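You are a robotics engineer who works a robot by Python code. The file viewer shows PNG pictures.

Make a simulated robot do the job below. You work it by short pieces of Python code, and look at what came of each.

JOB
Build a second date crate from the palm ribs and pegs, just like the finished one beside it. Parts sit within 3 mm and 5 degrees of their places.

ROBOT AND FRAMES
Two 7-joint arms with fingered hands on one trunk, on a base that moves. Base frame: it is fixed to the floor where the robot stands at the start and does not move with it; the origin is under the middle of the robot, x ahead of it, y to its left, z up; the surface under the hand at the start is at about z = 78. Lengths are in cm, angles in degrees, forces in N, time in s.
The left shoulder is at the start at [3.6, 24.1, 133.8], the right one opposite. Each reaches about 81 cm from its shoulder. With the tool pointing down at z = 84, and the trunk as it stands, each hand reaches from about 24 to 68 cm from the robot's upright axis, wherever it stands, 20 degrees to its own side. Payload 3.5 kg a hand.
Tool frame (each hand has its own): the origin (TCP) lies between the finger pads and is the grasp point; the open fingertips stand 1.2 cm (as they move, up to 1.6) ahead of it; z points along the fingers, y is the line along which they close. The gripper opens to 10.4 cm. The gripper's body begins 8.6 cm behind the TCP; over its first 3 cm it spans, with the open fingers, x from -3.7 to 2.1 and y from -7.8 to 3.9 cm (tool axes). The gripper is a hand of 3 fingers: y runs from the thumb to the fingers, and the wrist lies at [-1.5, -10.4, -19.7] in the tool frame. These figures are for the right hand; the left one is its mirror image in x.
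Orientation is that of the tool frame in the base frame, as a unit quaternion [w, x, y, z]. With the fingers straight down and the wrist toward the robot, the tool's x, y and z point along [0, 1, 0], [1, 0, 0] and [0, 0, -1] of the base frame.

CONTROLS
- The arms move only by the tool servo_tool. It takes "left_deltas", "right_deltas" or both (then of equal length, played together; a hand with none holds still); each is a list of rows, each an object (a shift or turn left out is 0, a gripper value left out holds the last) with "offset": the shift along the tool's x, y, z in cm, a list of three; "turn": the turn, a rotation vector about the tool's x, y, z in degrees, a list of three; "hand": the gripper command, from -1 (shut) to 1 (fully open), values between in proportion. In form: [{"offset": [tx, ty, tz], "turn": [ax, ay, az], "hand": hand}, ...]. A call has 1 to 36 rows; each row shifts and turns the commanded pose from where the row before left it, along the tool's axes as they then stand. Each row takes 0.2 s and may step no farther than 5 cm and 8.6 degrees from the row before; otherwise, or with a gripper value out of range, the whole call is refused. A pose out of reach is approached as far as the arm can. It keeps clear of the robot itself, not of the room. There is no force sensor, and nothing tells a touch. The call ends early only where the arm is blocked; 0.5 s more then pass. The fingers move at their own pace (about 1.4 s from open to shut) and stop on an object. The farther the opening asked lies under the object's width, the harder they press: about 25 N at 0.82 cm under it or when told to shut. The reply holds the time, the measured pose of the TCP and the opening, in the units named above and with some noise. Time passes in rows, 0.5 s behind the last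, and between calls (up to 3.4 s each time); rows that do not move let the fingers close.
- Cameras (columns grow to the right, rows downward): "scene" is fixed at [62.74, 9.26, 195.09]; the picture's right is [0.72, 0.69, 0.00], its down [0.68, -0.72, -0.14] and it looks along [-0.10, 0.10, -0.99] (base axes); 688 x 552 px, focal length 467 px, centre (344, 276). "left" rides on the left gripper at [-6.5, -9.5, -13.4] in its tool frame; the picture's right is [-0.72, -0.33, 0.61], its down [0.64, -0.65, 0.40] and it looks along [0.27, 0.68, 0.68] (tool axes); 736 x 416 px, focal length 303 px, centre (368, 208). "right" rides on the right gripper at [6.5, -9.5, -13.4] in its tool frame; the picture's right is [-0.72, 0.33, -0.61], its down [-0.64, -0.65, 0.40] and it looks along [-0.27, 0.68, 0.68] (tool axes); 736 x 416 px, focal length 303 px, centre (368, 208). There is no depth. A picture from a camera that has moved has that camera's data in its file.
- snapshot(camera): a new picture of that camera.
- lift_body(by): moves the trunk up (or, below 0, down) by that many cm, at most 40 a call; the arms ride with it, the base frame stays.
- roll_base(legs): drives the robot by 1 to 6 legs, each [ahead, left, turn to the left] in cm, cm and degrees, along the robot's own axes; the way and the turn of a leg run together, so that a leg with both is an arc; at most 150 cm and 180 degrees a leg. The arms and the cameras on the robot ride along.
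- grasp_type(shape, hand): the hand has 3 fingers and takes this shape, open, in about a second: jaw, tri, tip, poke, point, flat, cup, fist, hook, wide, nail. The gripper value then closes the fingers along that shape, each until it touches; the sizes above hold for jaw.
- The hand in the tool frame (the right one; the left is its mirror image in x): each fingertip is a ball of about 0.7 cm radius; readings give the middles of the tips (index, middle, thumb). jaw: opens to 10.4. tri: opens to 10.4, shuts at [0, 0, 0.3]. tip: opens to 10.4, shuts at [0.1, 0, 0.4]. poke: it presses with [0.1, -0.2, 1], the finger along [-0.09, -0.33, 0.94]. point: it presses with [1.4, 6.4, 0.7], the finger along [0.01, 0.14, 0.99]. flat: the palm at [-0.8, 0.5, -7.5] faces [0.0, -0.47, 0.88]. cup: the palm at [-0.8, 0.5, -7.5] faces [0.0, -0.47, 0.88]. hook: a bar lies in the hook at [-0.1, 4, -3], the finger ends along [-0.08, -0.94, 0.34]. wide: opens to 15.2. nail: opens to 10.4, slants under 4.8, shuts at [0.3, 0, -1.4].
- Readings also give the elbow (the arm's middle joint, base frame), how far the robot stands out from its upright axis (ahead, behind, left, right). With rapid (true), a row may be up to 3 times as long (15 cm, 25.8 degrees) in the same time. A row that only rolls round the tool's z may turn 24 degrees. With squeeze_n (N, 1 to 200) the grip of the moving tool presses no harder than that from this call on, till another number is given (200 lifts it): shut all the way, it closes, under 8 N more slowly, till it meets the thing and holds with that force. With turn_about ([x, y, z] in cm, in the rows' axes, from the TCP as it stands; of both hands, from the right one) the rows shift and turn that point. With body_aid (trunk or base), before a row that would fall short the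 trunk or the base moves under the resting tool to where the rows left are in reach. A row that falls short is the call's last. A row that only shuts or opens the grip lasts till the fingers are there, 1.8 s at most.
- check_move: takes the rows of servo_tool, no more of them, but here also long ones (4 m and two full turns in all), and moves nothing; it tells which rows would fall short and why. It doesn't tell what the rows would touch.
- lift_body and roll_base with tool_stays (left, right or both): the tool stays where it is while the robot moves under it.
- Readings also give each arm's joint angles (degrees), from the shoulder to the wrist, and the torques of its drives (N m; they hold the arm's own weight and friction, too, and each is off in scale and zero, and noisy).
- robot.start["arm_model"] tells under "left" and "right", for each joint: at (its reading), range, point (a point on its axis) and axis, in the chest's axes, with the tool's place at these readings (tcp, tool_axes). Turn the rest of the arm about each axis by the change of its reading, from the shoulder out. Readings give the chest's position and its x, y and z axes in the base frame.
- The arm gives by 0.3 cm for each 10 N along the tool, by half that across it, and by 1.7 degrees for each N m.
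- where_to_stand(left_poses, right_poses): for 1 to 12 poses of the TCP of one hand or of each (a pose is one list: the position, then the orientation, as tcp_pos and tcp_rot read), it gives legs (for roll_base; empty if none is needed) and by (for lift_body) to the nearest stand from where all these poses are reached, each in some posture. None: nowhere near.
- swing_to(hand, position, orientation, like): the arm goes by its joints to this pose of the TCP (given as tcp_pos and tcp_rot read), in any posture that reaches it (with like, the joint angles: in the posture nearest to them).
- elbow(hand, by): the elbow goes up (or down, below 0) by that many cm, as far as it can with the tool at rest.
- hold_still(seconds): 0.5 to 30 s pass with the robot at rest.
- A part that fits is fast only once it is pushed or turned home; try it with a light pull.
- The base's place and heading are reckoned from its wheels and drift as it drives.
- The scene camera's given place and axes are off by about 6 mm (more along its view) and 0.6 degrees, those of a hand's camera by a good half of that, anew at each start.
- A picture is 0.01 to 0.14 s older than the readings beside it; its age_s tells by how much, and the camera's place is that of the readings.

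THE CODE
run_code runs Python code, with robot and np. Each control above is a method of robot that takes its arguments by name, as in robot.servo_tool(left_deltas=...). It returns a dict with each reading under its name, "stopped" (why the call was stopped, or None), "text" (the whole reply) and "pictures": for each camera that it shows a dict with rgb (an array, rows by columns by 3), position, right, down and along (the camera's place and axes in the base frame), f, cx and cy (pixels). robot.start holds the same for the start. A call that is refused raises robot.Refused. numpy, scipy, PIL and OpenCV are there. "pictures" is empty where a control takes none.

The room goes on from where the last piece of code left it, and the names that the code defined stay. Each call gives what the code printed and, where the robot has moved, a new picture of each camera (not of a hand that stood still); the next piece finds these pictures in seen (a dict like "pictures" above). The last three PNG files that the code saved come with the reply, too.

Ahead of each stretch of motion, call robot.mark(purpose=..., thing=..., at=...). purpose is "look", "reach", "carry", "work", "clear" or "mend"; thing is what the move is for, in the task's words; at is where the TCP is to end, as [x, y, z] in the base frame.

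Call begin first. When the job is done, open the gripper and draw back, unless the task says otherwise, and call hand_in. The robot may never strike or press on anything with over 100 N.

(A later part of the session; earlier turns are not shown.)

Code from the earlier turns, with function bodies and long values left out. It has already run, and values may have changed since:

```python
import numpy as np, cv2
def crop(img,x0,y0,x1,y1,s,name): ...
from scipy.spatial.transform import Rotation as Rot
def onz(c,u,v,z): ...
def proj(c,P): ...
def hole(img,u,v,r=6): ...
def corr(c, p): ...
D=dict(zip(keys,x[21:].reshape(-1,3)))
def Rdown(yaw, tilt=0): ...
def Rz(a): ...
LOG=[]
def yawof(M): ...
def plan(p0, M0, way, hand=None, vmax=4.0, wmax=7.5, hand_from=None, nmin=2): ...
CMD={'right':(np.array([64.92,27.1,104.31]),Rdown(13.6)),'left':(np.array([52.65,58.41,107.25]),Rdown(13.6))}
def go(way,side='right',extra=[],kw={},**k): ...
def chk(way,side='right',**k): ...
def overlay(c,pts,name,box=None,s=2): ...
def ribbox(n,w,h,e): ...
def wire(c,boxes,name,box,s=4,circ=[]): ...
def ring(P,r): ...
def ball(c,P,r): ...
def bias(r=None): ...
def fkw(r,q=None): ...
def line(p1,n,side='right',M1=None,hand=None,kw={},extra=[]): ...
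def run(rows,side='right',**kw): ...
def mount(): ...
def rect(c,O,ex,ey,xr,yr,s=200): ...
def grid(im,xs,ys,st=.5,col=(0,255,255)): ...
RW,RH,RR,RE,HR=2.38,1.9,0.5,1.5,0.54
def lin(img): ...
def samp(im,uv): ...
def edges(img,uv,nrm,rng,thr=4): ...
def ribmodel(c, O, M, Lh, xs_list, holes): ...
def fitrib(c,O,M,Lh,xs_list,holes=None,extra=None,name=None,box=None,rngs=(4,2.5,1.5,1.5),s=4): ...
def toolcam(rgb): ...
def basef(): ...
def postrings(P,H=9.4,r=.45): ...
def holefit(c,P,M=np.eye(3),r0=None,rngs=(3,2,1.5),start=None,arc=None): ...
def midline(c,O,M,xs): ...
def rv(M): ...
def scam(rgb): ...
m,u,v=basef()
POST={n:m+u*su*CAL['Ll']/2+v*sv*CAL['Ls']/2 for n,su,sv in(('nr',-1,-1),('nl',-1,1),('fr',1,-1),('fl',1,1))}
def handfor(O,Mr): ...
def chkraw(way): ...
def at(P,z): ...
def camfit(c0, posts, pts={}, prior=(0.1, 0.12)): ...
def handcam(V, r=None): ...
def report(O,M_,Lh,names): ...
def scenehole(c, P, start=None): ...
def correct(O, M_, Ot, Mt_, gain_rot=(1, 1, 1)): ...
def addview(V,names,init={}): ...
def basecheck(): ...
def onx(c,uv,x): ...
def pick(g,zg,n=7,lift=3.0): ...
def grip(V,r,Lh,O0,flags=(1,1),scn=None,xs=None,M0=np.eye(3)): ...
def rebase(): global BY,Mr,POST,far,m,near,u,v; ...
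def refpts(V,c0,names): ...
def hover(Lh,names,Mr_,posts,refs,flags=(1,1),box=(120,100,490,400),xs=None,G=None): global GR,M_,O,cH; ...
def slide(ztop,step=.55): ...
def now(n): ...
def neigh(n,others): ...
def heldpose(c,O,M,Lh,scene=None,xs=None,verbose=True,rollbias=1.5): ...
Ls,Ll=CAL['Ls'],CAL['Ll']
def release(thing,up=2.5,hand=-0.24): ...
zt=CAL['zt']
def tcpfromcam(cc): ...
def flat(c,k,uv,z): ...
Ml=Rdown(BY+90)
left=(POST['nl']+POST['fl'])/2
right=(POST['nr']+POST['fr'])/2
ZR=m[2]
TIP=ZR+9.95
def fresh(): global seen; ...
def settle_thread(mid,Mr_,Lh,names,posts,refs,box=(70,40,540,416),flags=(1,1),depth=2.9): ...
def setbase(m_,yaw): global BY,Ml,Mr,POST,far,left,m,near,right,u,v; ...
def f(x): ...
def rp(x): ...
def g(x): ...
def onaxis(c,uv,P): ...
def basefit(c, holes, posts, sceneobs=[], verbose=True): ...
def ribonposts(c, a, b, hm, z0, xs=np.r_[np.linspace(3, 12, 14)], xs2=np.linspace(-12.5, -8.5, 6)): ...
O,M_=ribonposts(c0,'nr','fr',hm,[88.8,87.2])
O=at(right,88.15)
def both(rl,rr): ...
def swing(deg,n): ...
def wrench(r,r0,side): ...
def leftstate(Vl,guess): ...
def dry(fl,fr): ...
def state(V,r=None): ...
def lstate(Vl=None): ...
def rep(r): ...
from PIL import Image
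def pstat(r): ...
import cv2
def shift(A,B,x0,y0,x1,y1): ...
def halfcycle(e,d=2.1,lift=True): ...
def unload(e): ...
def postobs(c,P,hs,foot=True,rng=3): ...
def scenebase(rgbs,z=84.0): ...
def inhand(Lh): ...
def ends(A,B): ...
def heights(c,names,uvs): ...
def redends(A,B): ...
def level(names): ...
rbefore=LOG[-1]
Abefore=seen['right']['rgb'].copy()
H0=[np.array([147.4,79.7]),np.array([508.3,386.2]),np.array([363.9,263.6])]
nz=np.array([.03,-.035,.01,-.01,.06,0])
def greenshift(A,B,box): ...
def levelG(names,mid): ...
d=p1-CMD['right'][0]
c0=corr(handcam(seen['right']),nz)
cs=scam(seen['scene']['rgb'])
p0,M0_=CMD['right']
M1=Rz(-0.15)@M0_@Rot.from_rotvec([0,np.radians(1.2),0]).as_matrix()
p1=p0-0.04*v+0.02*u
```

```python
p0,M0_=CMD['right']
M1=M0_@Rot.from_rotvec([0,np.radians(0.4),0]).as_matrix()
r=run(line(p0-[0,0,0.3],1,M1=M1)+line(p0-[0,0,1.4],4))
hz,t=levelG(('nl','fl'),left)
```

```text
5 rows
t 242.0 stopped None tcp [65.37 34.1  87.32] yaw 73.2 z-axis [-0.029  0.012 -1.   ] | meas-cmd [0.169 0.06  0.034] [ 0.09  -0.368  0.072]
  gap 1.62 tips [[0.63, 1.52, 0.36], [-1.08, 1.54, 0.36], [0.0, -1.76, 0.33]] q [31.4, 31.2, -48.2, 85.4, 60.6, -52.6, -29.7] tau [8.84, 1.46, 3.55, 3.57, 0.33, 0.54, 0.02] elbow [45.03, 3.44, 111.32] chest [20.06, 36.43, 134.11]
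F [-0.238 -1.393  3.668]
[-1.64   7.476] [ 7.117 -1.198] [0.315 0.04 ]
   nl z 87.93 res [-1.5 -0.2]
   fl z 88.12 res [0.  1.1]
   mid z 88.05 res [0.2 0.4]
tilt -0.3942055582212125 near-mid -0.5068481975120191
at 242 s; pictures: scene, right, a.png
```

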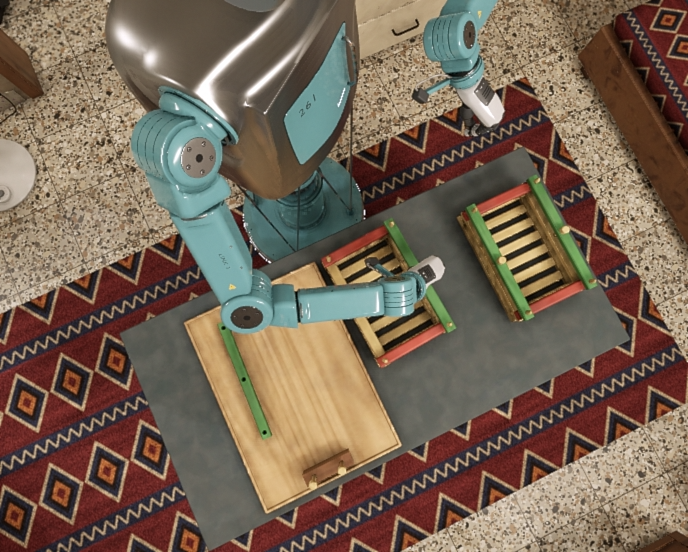

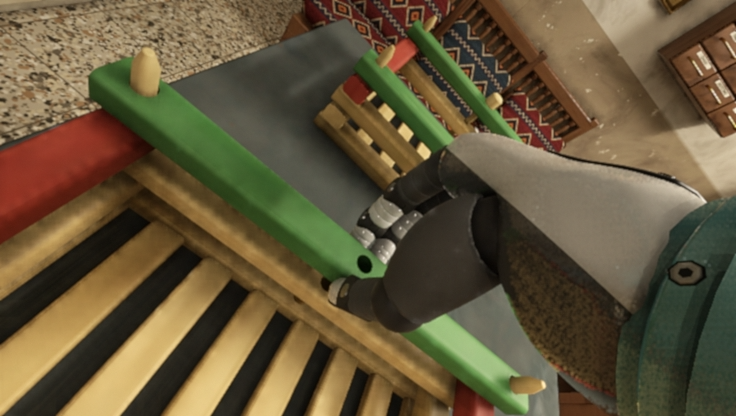

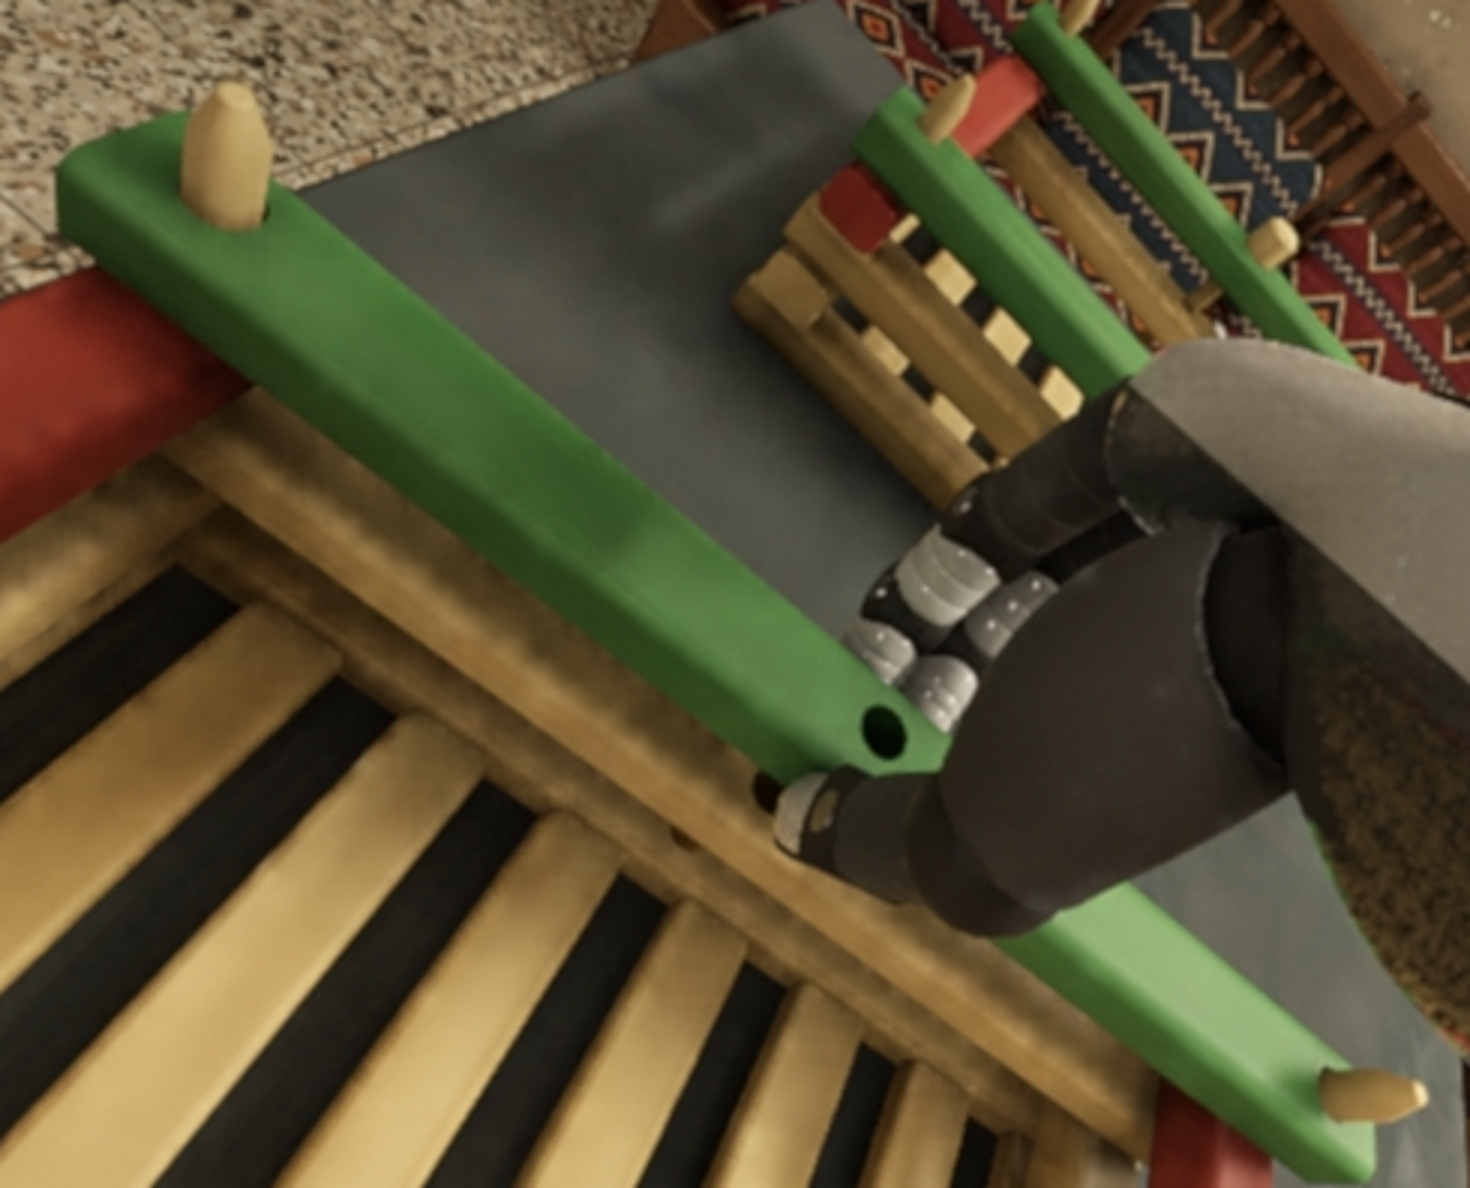

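```python
fresh()
q=now('G1'); c=(D['G1a_']+D['G1b_'])/2; d=D['G1b_']-D['G1a_']; y=np.degrees(np.arctan2(d[1],d[0]))+90; print(c,y,q)
p=CMD['right'][0]
way=[(p+[-0.6,-2,4.8],Rdown(72)),(np.array([59,15,92.5]),Rdown(70)),(np.array([53.5,-6,88.5]),Rdown(y+.5)),(at(c,85.5)+[0.2,1,0],Rdown(y)),(at(c,83.8),Rdown(y))]
post=[(at(c,80),Rdown(y)),(at(c,86)+[0.5,2,0],Rdown(y)),(at(right,93.5)-12*v,Rdown(y+3)),(at(right,92.5),Ml),(at(right,87.4),Ml)]
chk([(p+[0,0,2.5],CMD['right'][1])]+way+post,vmax=4.5)
print([ (j['range']) for j in robot.start['arm_model']['right']['joints']] if 'joints' in robot.start['arm_model']['right'] else robot.start['arm_model']['right'].keys())
```

```text
[ 51.784 -12.952  80.565] 66.80332755652236 {'a': array([39.371, -7.627, 80.565]), 'b': array([ 64.204, -18.285,  80.564])}
29 every row is in reach
right fingertips at the last pose, as now bent (base frame): [[60.1, 19.5, 86.9], [61.7, 19.0, 86.9], [59.7, 16.2, 87.0]]
dict_keys(['at', 'range', 'point', 'axis', 'slides', 'tcp', 'tool_axes'])
at 242 s; pictures: scene
```

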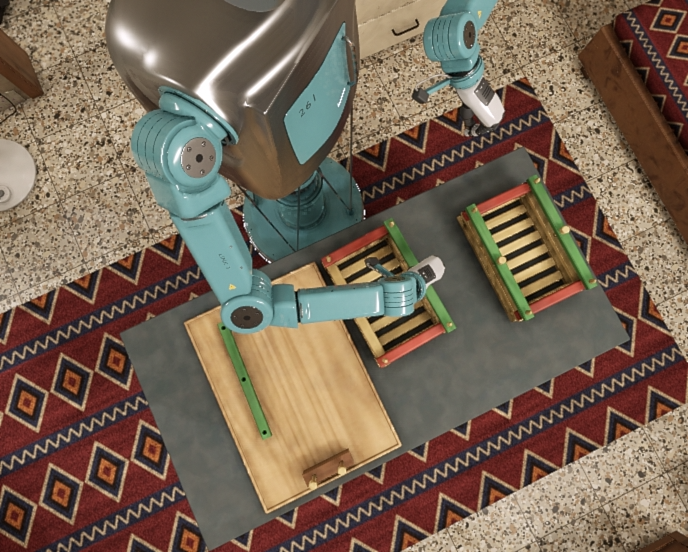

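```python
print(robot.start['arm_model']['right']['range'])
release("first green palm rib",hand=-0.26)
robot.mark(purpose="reach",thing="second green palm rib",at=[float(a) for a in at(c,80.0)])
r=go(way,vmax=3.4)
fresh()
```

```text
[[-66.0, 170.0], [-23.0, 147.0], [-147.0, 147.0], [2.0, 144.0], [-164.0, 164.0], [-115.0, 115.0], [-172.0, 172.0]]
5 rows
t 244.6 stopped None tcp [65.3  33.97 89.66] yaw 73.32 z-axis [-0.029  0.012 -1.   ] | meas-cmd [ 0.099 -0.07  -0.126] [ 0.092 -0.368  0.186]
  gap 3.74 tips [[0.56, 2.66, 0.38], [-1.09, 2.63, 0.38], [-0.02, -2.88, 0.3]] q [32.4, 32.7, -47.5, 89.7, 60.3, -55.6, -26.5] tau [10.18, 2.16, 4.34, 3.72, 0.39, 0.45, 0.02] elbow [45.37, 3.01, 111.58] chest [20.07, 36.44, 134.1]
18 rows
t 249.2 stopped None tcp [ 52.13 -12.74  83.79] yaw 67.4 z-axis [ 0.  0. -1.] | meas-cmd [ 0.346  0.212 -0.01 ] [0.    0.    0.599]
  gap 3.74 tips [[0.56, 2.66, 0.38], [-1.09, 2.63, 0.38], [-0.02, -2.88, 0.3]] q [-23.5, 49.9, 20.7, 63.5, 100.6, -71.3, -105.4] tau [0.35, 10.24, 3.78, 2.53, 0.45, -0.18, 0.15] elbow [27.46, -10.73, 116.17] chest [20.06, 36.43, 134.18]
at 249 s; pictures: scene, right
```

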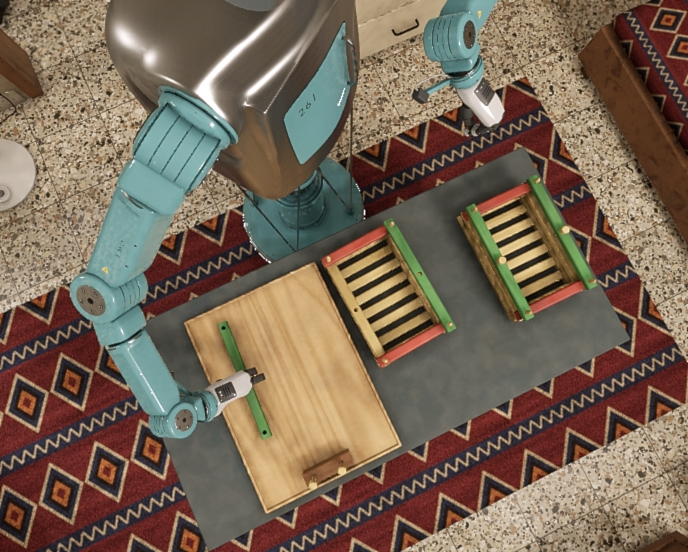

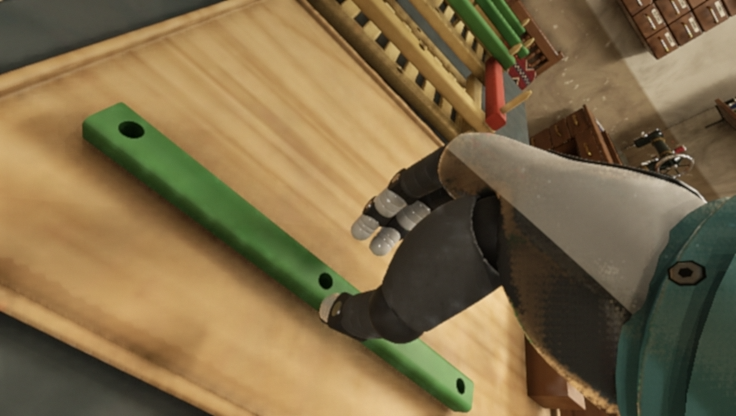

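```python
ims=[seen['scene']['rgb']]+[robot.snapshot(camera='scene')['pictures']['scene']['rgb'] for i in range(2)]
LL=[];RR_=[]
for im in ims:
    cs=scam(im); LL.append(onz(cs,*scenehole(cs,at(left,88.0)),88.0)); RR_.append(onz(cs,*scenehole(cs,at(right,84.0)),84.0))
print(np.round(LL,2),np.round(RR_,2),left,right)
r=LOG[-1]; V=seen['right']; cR=handcam(V,r)
ha=holefit(cR,q['a'],start=hole(V['rgb'],131,129,18))[0]; hb=holefit(cR,q['b'],start=hole(V['rgb'],460,385,9))[0]; hm=holefit(cR,c,start=hole(V['rgb'],326,281,11))[0]
A=onz(cR,*ha,zt); B=onz(cR,*hb,zt); Cm=onz(cR,*hm,zt); print(A-q['a'],B-q['b'],Cm-c,np.linalg.norm(A-B))
c2=(Cm+c)/2; d=B-A; y2=(np.degrees(np.arctan2(d[1],d[0]))+90+y)/2; print(c2,y2)
if np.linalg.norm(c2-c)<0.2:
    b=np.array([0.22,0.1,-0.05])
    r=run(line(at(c2,82.2)-b,4,M1=Rdown(y2-0.3))+line(at(c2,zt-.55)-b,6))
    bb,Bm=bias()
    if bb[2]<0.12 and np.linalg.norm(rv(Bm)[:2])<.7:
        r=run([dict(hand=-1)]);Vg=robot.snapshot(camera='right')['pictures']['right'];rg_=r
```

```text
[[65.3  33.98 88.  ]
 [65.31 33.98 88.  ]
 [65.3  33.98 88.  ]] [[60.11 17.85 84.  ]
 [60.12 17.86 84.  ]
 [60.12 17.86 84.  ]] [65.274 34.008 79.989] [60.106 17.812 79.989]
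[ 0.021  0.064 -0.003] [ 0.071  0.054 -0.002] [ 0.043  0.057 -0.002] 27.073442399294258
[ 51.805 -12.923  80.564] 66.79931476096164
10 rows
t 251.5 stopped None tcp [ 51.82 -12.98  80.08] yaw 66.82 z-axis [-0.002  0.    -1.   ] | meas-cmd [0.235 0.043 0.017] [0.023 0.112 0.319]
  gap 3.74 tips [[0.56, 2.66, 0.38], [-1.09, 2.63, 0.38], [-0.02, -2.88, 0.3]] q [-15.5, 47.3, 16.1, 52.5, 98.7, -71.2, -112.3] tau [1.67, 10.64, 3.27, 1.95, 0.45, -0.27, 0.07] elbow [29.42, -9.35, 114.15] chest [20.06, 36.43, 134.18]
1 rows
t 253.2 stopped None tcp [ 51.84 -12.97  80.06] yaw 66.82 z-axis [-0.002  0.    -1.   ] | meas-cmd [ 0.255  0.053 -0.003] [0.023 0.112 0.319]
  gap 1.67 tips [[0.73, 1.52, 0.41], [-1.15, 1.59, 0.43], [0.08, -1.83, 0.28]] q [-15.4, 47.3, 16.1, 52.5, 98.7, -71.2, -112.3] tau [1.19, 11.05, 3.7, 2.63, 0.55, -0.32, 0.08] elbow [29.6, -9.38, 114.43] chest [20.06, 36.43, 134.18]
at 253 s; pictures: scene, right
```

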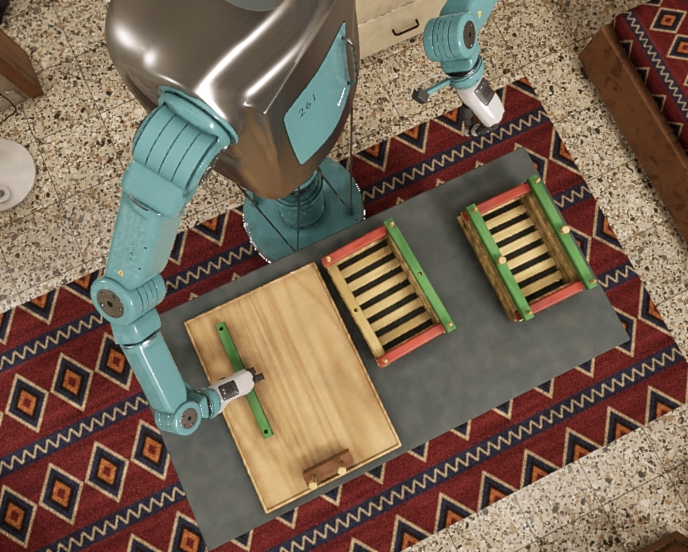

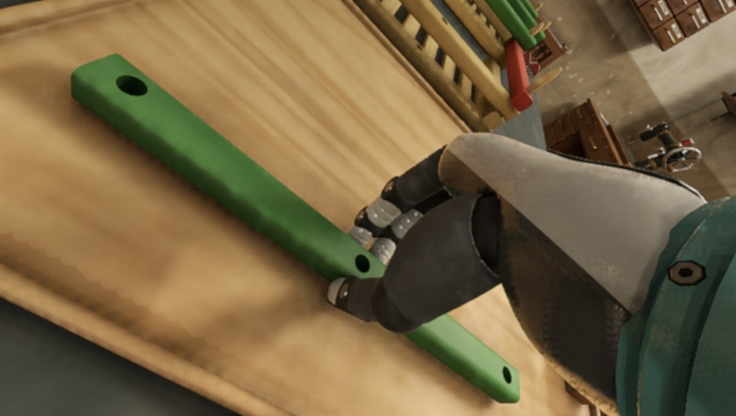

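```python
setbase(np.array([62.70,25.92,ZR]),-17.75)
D['Bm1']=at(right,84.0); D['Bm2']=at(left,88.0)
fresh()
GR=grip(seen['right'],LOG[-1],Ll,np.array([0,0,-.55]),(1,1),seen['scene']['rgb'],M0=Rot.from_rotvec([0,0,np.radians(-2)]).as_matrix())
ph,Mh=handfor(at(right,TIP+1.5+RH),Ml);p=CMD['right'][0]; M0_=CMD['right'][1]
print(ph,yawof(Mh),rv(Ml.T@Mh))
Mh=Rdown(72.3)
way=[(p+[0,0,1.5],M0_),(p+[1,3.5,7.5],Rdown(67.5)),(ph-v*14+[0,0,0.8],Rdown(70.5)),(ph-v*4+[0,0,1.0],Mh),(ph,Mh)]
rows=plan(*CMD['right'],way+[(ph-[0,0,5.5],Mh)],vmax=3.0); txt=robot.check_move(right_deltas=rows)['text']; print(txt)
if txt.startswith('every'):
    robot.mark(purpose="carry",thing="second green palm rib onto the right posts",at=[float(a) for a in at(ph,87.4)])
    r=go(way,vmax=2.8,extra=[{}])
    fresh()
    cR=handcam(seen['right'])
    for n in POST: print(n,proj(cR,at(POST[n],89.95)),proj(cR,at(POST[n],86)))
    for k in ['Bm1','Bm2']: print(k,proj(cR,D[k]))
    Image.fromarray(seen['right']['rgb']).resize((1472,832),Image.LANCZOS).save('/tmp/right.png')
```

```text
res [-0.01 -0.    0.07  0.12 -0.02 -0.07 -0.23  0.16  0.01 -0.   -0.  ] nmid 14 hand px [[131.6, 85.2], [506.6, 374.5], [362.1, 263.0]] scene px [[220.7, 328.4], [265.5, 431.1]]
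  grip [ 0.079 -0.125 -0.558] [ 1.912 -0.12  -1.893]
[60.23  17.934 92.785] 70.3541068043845 [-1.912  0.12   1.893]
every row is in reach
right fingertips at the last pose, as now bent (base frame): [[60.2, 19.5, 86.8], [61.9, 19.1, 86.8], [59.8, 16.2, 86.9]]
17 rows
t 256.8 stopped None tcp [60.38 18.03 92.74] yaw 72.51 z-axis [ 0.001 -0.006 -1.   ] | meas-cmd [ 0.15   0.096 -0.045] [-0.357 -0.06   0.208]
  gap 1.63 tips [[0.41, 1.49, 0.43], [-1.12, 1.55, 0.32], [-0.15, -1.79, 0.3]] q [1.3, 48.3, -13.6, 109.7, 69.0, -62.8, -40.7] tau [5.35, 6.37, 4.54, 4.05, 0.43, 0.45, 0.07] elbow [35.21, -7.73, 113.55] chest [20.1, 36.35, 134.3]
nr [131.718 125.227] [126.336 163.713]
nl [296.183  37.176] [278.06   68.643]
fr [464.426 384.442] [425.278 384.616]
fl [482.096 227.036] [453.942 238.611]
Bm1 [288.215 297.761]
Bm2 [387.31  153.209]
at 257 s; pictures: scene, right, right.png
```

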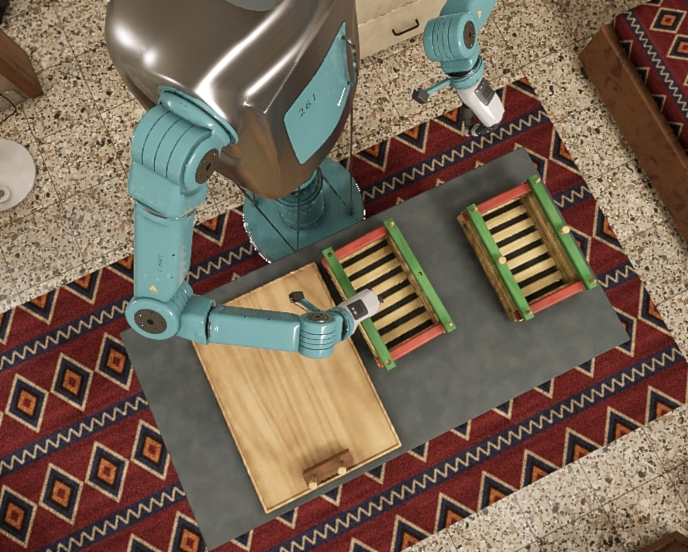

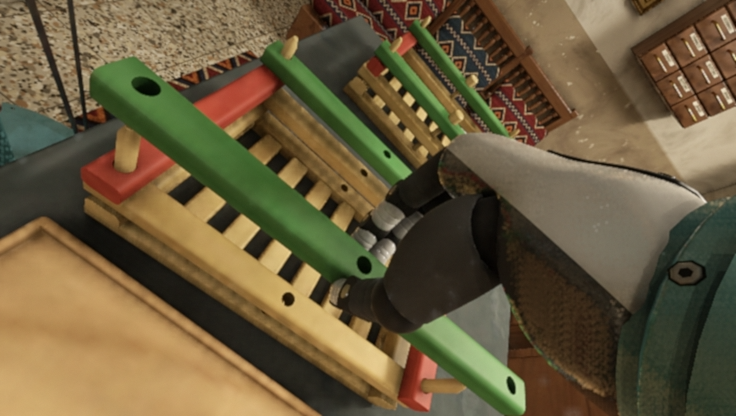

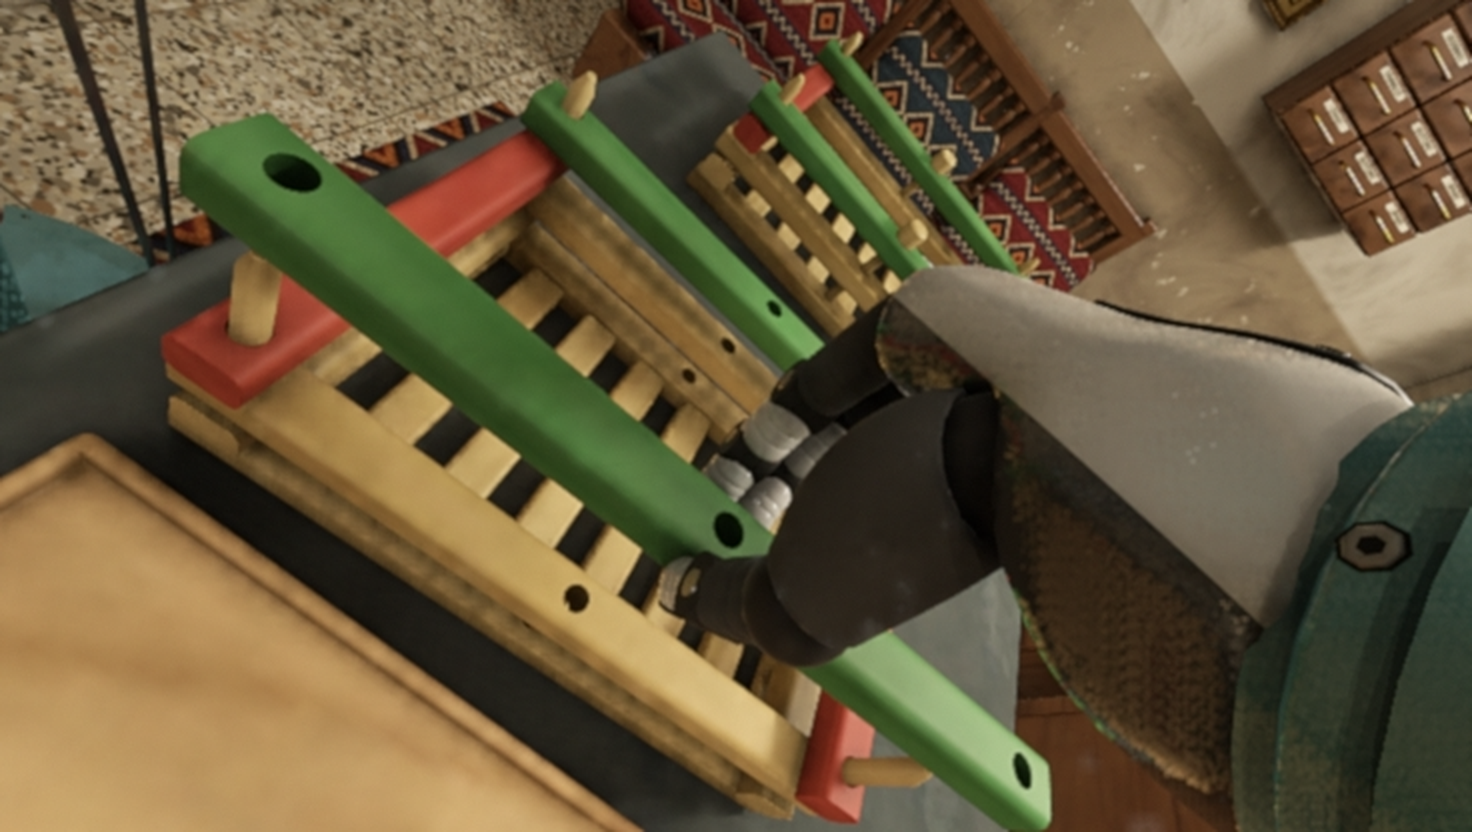

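```python
G=(np.array([0.0,-0.1,-0.6]),Rot.from_rotvec([0,np.radians(-1),np.radians(0.8)]).as_matrix())
POSTS_R=[('nr',np.linspace(6.6,8.5,7),6.0),('fr',np.linspace(6.6,8.3,6),6.0)]
pts=hover(Ll,('nr','fr'),Ml,POSTS_R,['Bm1','Bm2'],box=(70,30,540,416),G=G)
```

```text
{'Bm1': array([-0.3,  1. ]), 'Bm2': array([-0.5,  0.6])}
  cam nz [ 0.016 -0.037  0.063  0.018  0.059  0.068] post r [np.float64(0.513), np.float64(0.491)] n [7, 6]
   lat [-0.  -0.1  0.  -0.1 -0.1 -0.3 -0. ] foot [-0.   0.3  0.3  0.4  0.5 -0.4 -0.5]
   lat [-0.1 -0.1 -0.  -0.  -0.  -0. ] foot [-1.   0.7  1.9 -0.2 -0.6 -0.5 -0.4]
  res [-0.05 -0.    0.22 -0.08 -0.01  0.08  0.34 -0.11  0.01  0.02  0.  ] nmid 14 hand px [[146.0, 85.9], [510.8, 384.8], [364.0, 264.5]] scene px [[329.3, 254.3], [387.6, 361.7]]
  grip [-0.004 -0.05  -0.531] [ 1.267 -0.948  0.768]  rib vs level [ 1.586 -1.12   0.509]
  nr: bottom off u,v = 0.237 0.295  top 0.200 0.348  bottom z 91.11
  fr: bottom off u,v = 0.234 0.062  top 0.198 0.115  bottom z 91.64
at 257 s; pictures: a.png, b.png
```

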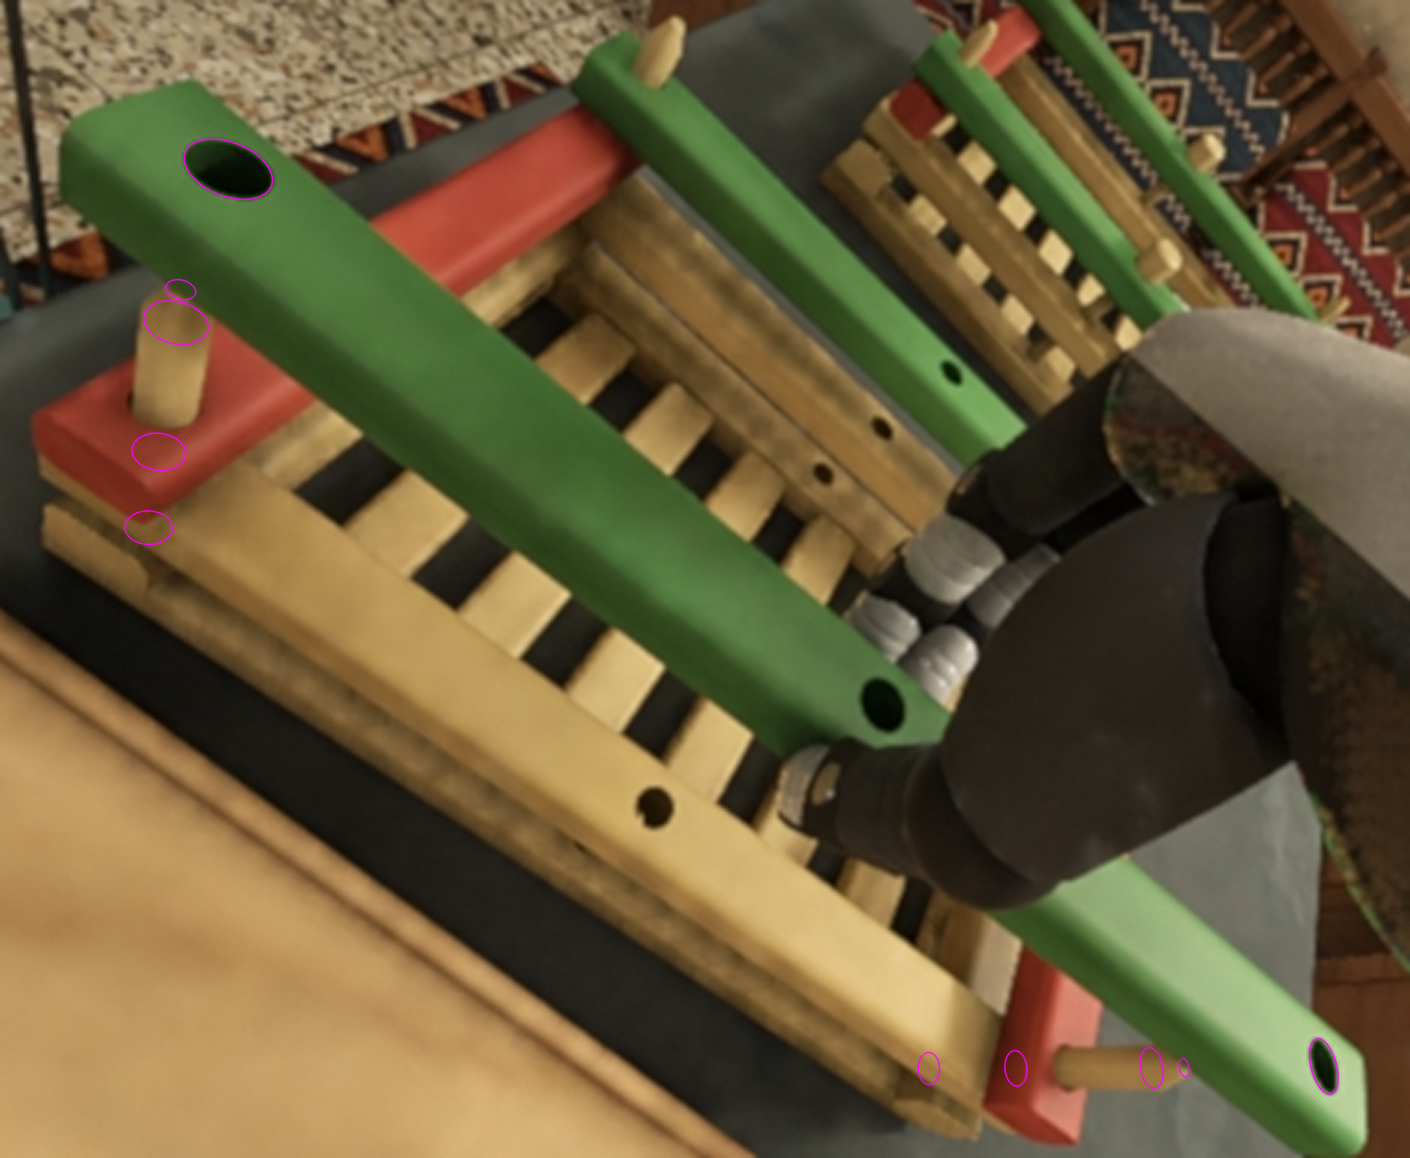

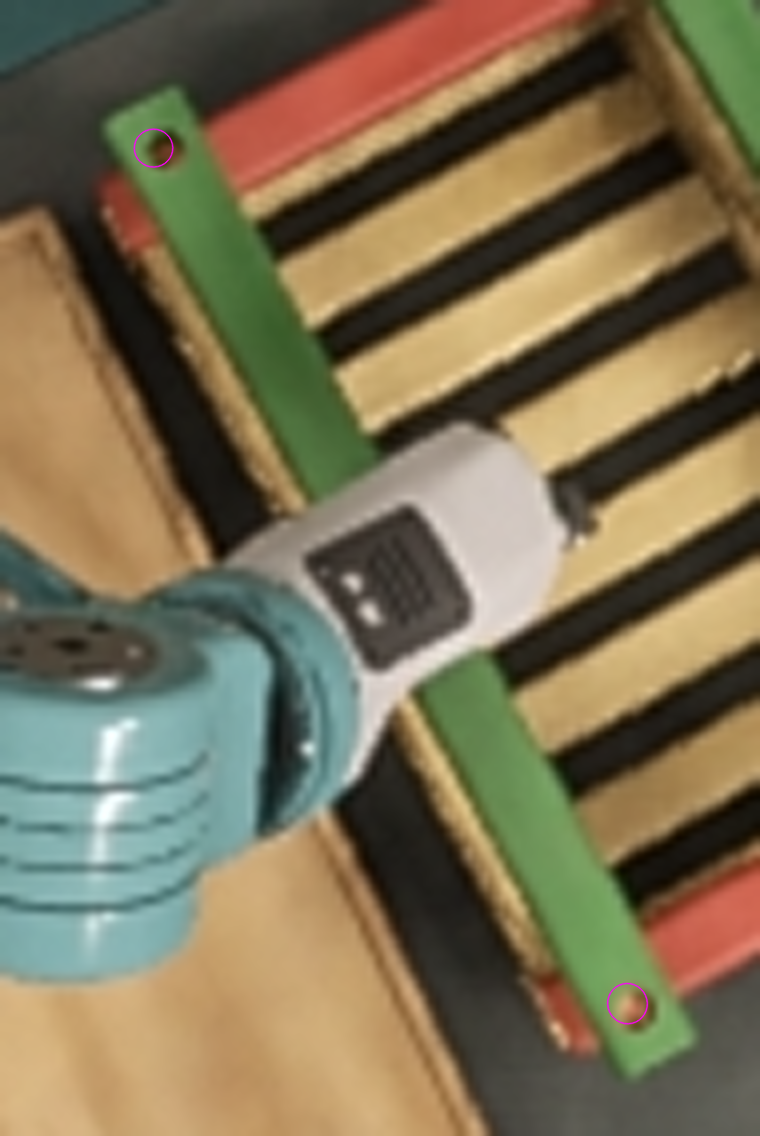

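```python
p1,M1=correct(O,M_,at(right,TIP+.5+RH),Ml,(.3,1,1));print('corr',p1-CMD['right'][0])
run(line(p1,4,M1=M1));fresh()
POSTS_R=[('nr',np.linspace(6.6,8.0,6),6.0),('fr',np.linspace(6.6,7.6,4),6.0)]
pts=hover(Ll,('nr','fr'),Ml,POSTS_R,['Bm1','Bm2'],box=(70,30,540,416))
```

```text
corr [-0.267 -0.154 -0.931]
4 rows
t 258.0 stopped None tcp [60.1  17.94 91.76] yaw 72.97 z-axis [-0.016  0.017 -1.   ] | meas-cmd [ 0.138  0.16  -0.094] [ 0.155 -0.035  0.189]
  gap 1.63 tips [[0.41, 1.49, 0.43], [-1.12, 1.55, 0.32], [-0.15, -1.79, 0.3]] q [0.6, 47.9, -13.5, 107.5, 71.0, -61.8, -43.5] tau [5.36, 6.4, 4.49, 4.26, 0.41, 0.43, 0.14] elbow [34.79, -7.55, 113.25] chest [20.11, 36.34, 134.3]
{'Bm1': array([ 0.7, -0.7]), 'Bm2': array([-0.1, -0.5])}
  cam nz [-0.02   0.039  0.004 -0.059  0.04   0.066] post r [np.float64(0.512), np.float64(0.492)] n [6, 4]
   lat [-0.  -0.  -0.1 -0.1 -0.1 -0.2] foot [ 0.2 -0.   0.1  0.1  0.4  0.1 -0. ]
   lat [-0.2  0.1  0.  -0.3] foot [-0.6 -2.1  0.2  0.3 -0.7 -0.3 -0.3]
  res [-0.02 -0.01  0.13  0.07  0.   -0.01 -0.04 -0.01  0.    0.02 -0.  ] nmid 14 hand px [[145.9, 86.0], [510.9, 384.8], [364.0, 264.5]] scene px [[327.6, 255.0], [386.2, 361.2]]
  grip [-0.069 -0.186 -0.517] [ 1.587 -1.08   0.871]  rib vs level [0.956 0.057 0.133]
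  nr: bottom off u,v = 0.035 -0.084  top 0.037 -0.052  bottom z 90.39
  fr: bottom off u,v = 0.039 -0.147  top 0.041 -0.115  bottom z 90.36
at 258 s; pictures: scene, right, a.png, b.png
```

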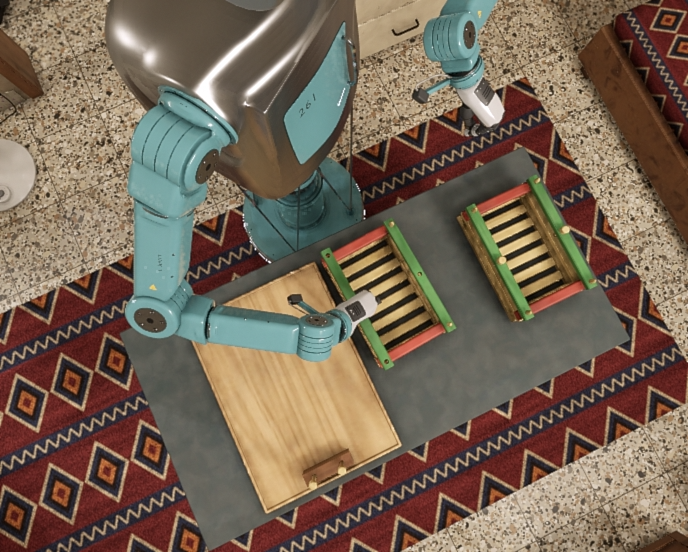

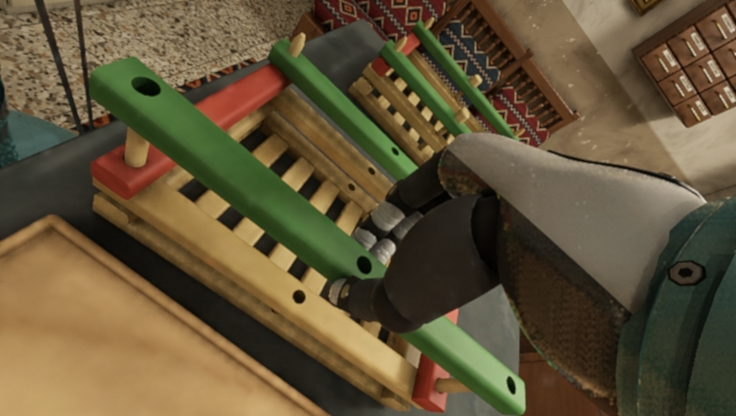

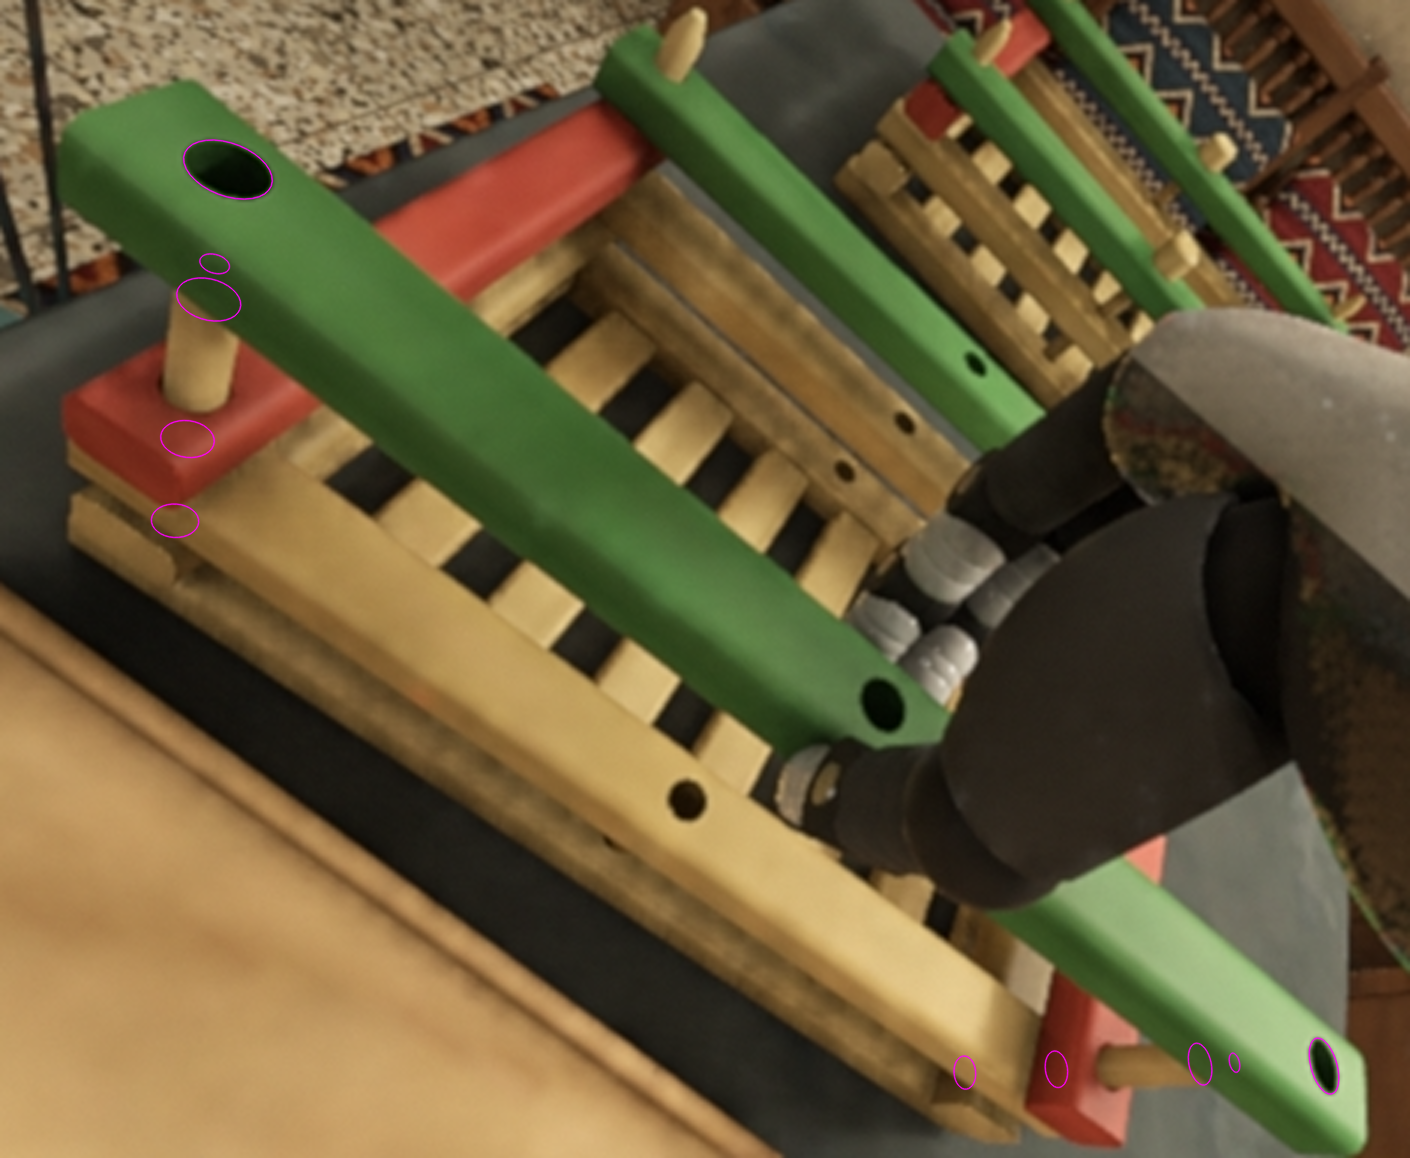

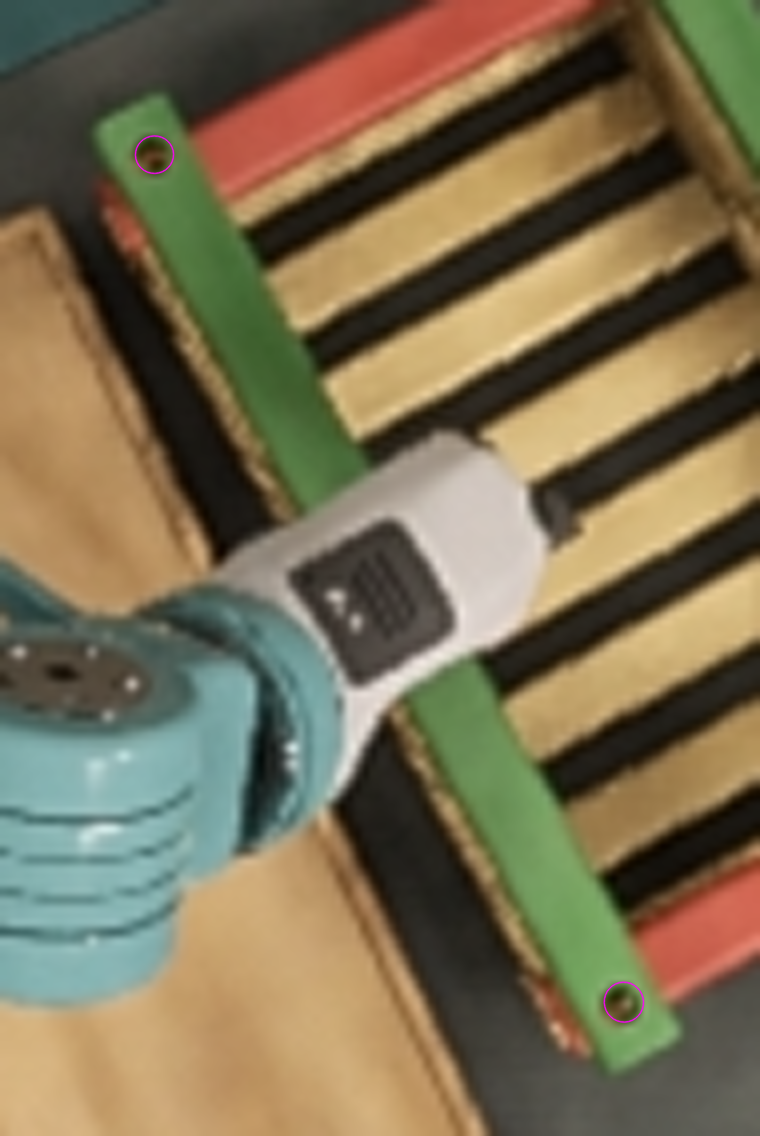

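```python
rbefore=LOG[-1]; Abefore=seen['right']['rgb'].copy(); H0=[np.array([145.9,86.0]),np.array([510.9,384.8]),np.array([364.0,264.5])]; nz=np.array([0,0,.03,-.02,.05,.067])
p1,M1=correct(O,M_,at(right,TIP+.3+RH),Ml,(0,0.3,.7));d=p1-CMD['right'][0];p1=CMD['right'][0]+d*[.85,.85,1]; print(d)
r=run(line(p1,1,M1=M1)+line(p1-[0,0,2.1],7))
hz,t=levelG(('nr','fr'),right)
```

```text
[-0.011  0.091 -0.135]
8 rows
t 260.0 stopped None tcp [60.11 17.89 89.64] yaw 72.75 z-axis [-0.012  0.014 -1.   ] | meas-cmd [0.157 0.033 0.021] [ 0.01  -0.229 -0.131]
  gap 1.63 tips [[0.41, 1.49, 0.43], [-1.12, 1.55, 0.32], [-0.08, -1.77, 0.33]] q [0.7, 46.0, -15.1, 103.9, 70.3, -60.0, -46.5] tau [5.81, 6.32, 4.18, 3.9, 0.42, 0.48, 0.05] elbow [34.64, -6.69, 112.24] chest [20.11, 36.34, 134.3]
F [-0.517 -0.533  1.127]
[-1.331  0.483] [ 0.039 -0.823] [0.142 0.036]
   nr z 90.09 res [0.3 0. ]
   fr z 90.16 res [-0.  -0.7]
   mid z 90.13 res [-0.2 -0.4]
tilt -0.163824011634043 near-mid -0.1710428720020344
at 260 s; pictures: scene, right, a.png
```

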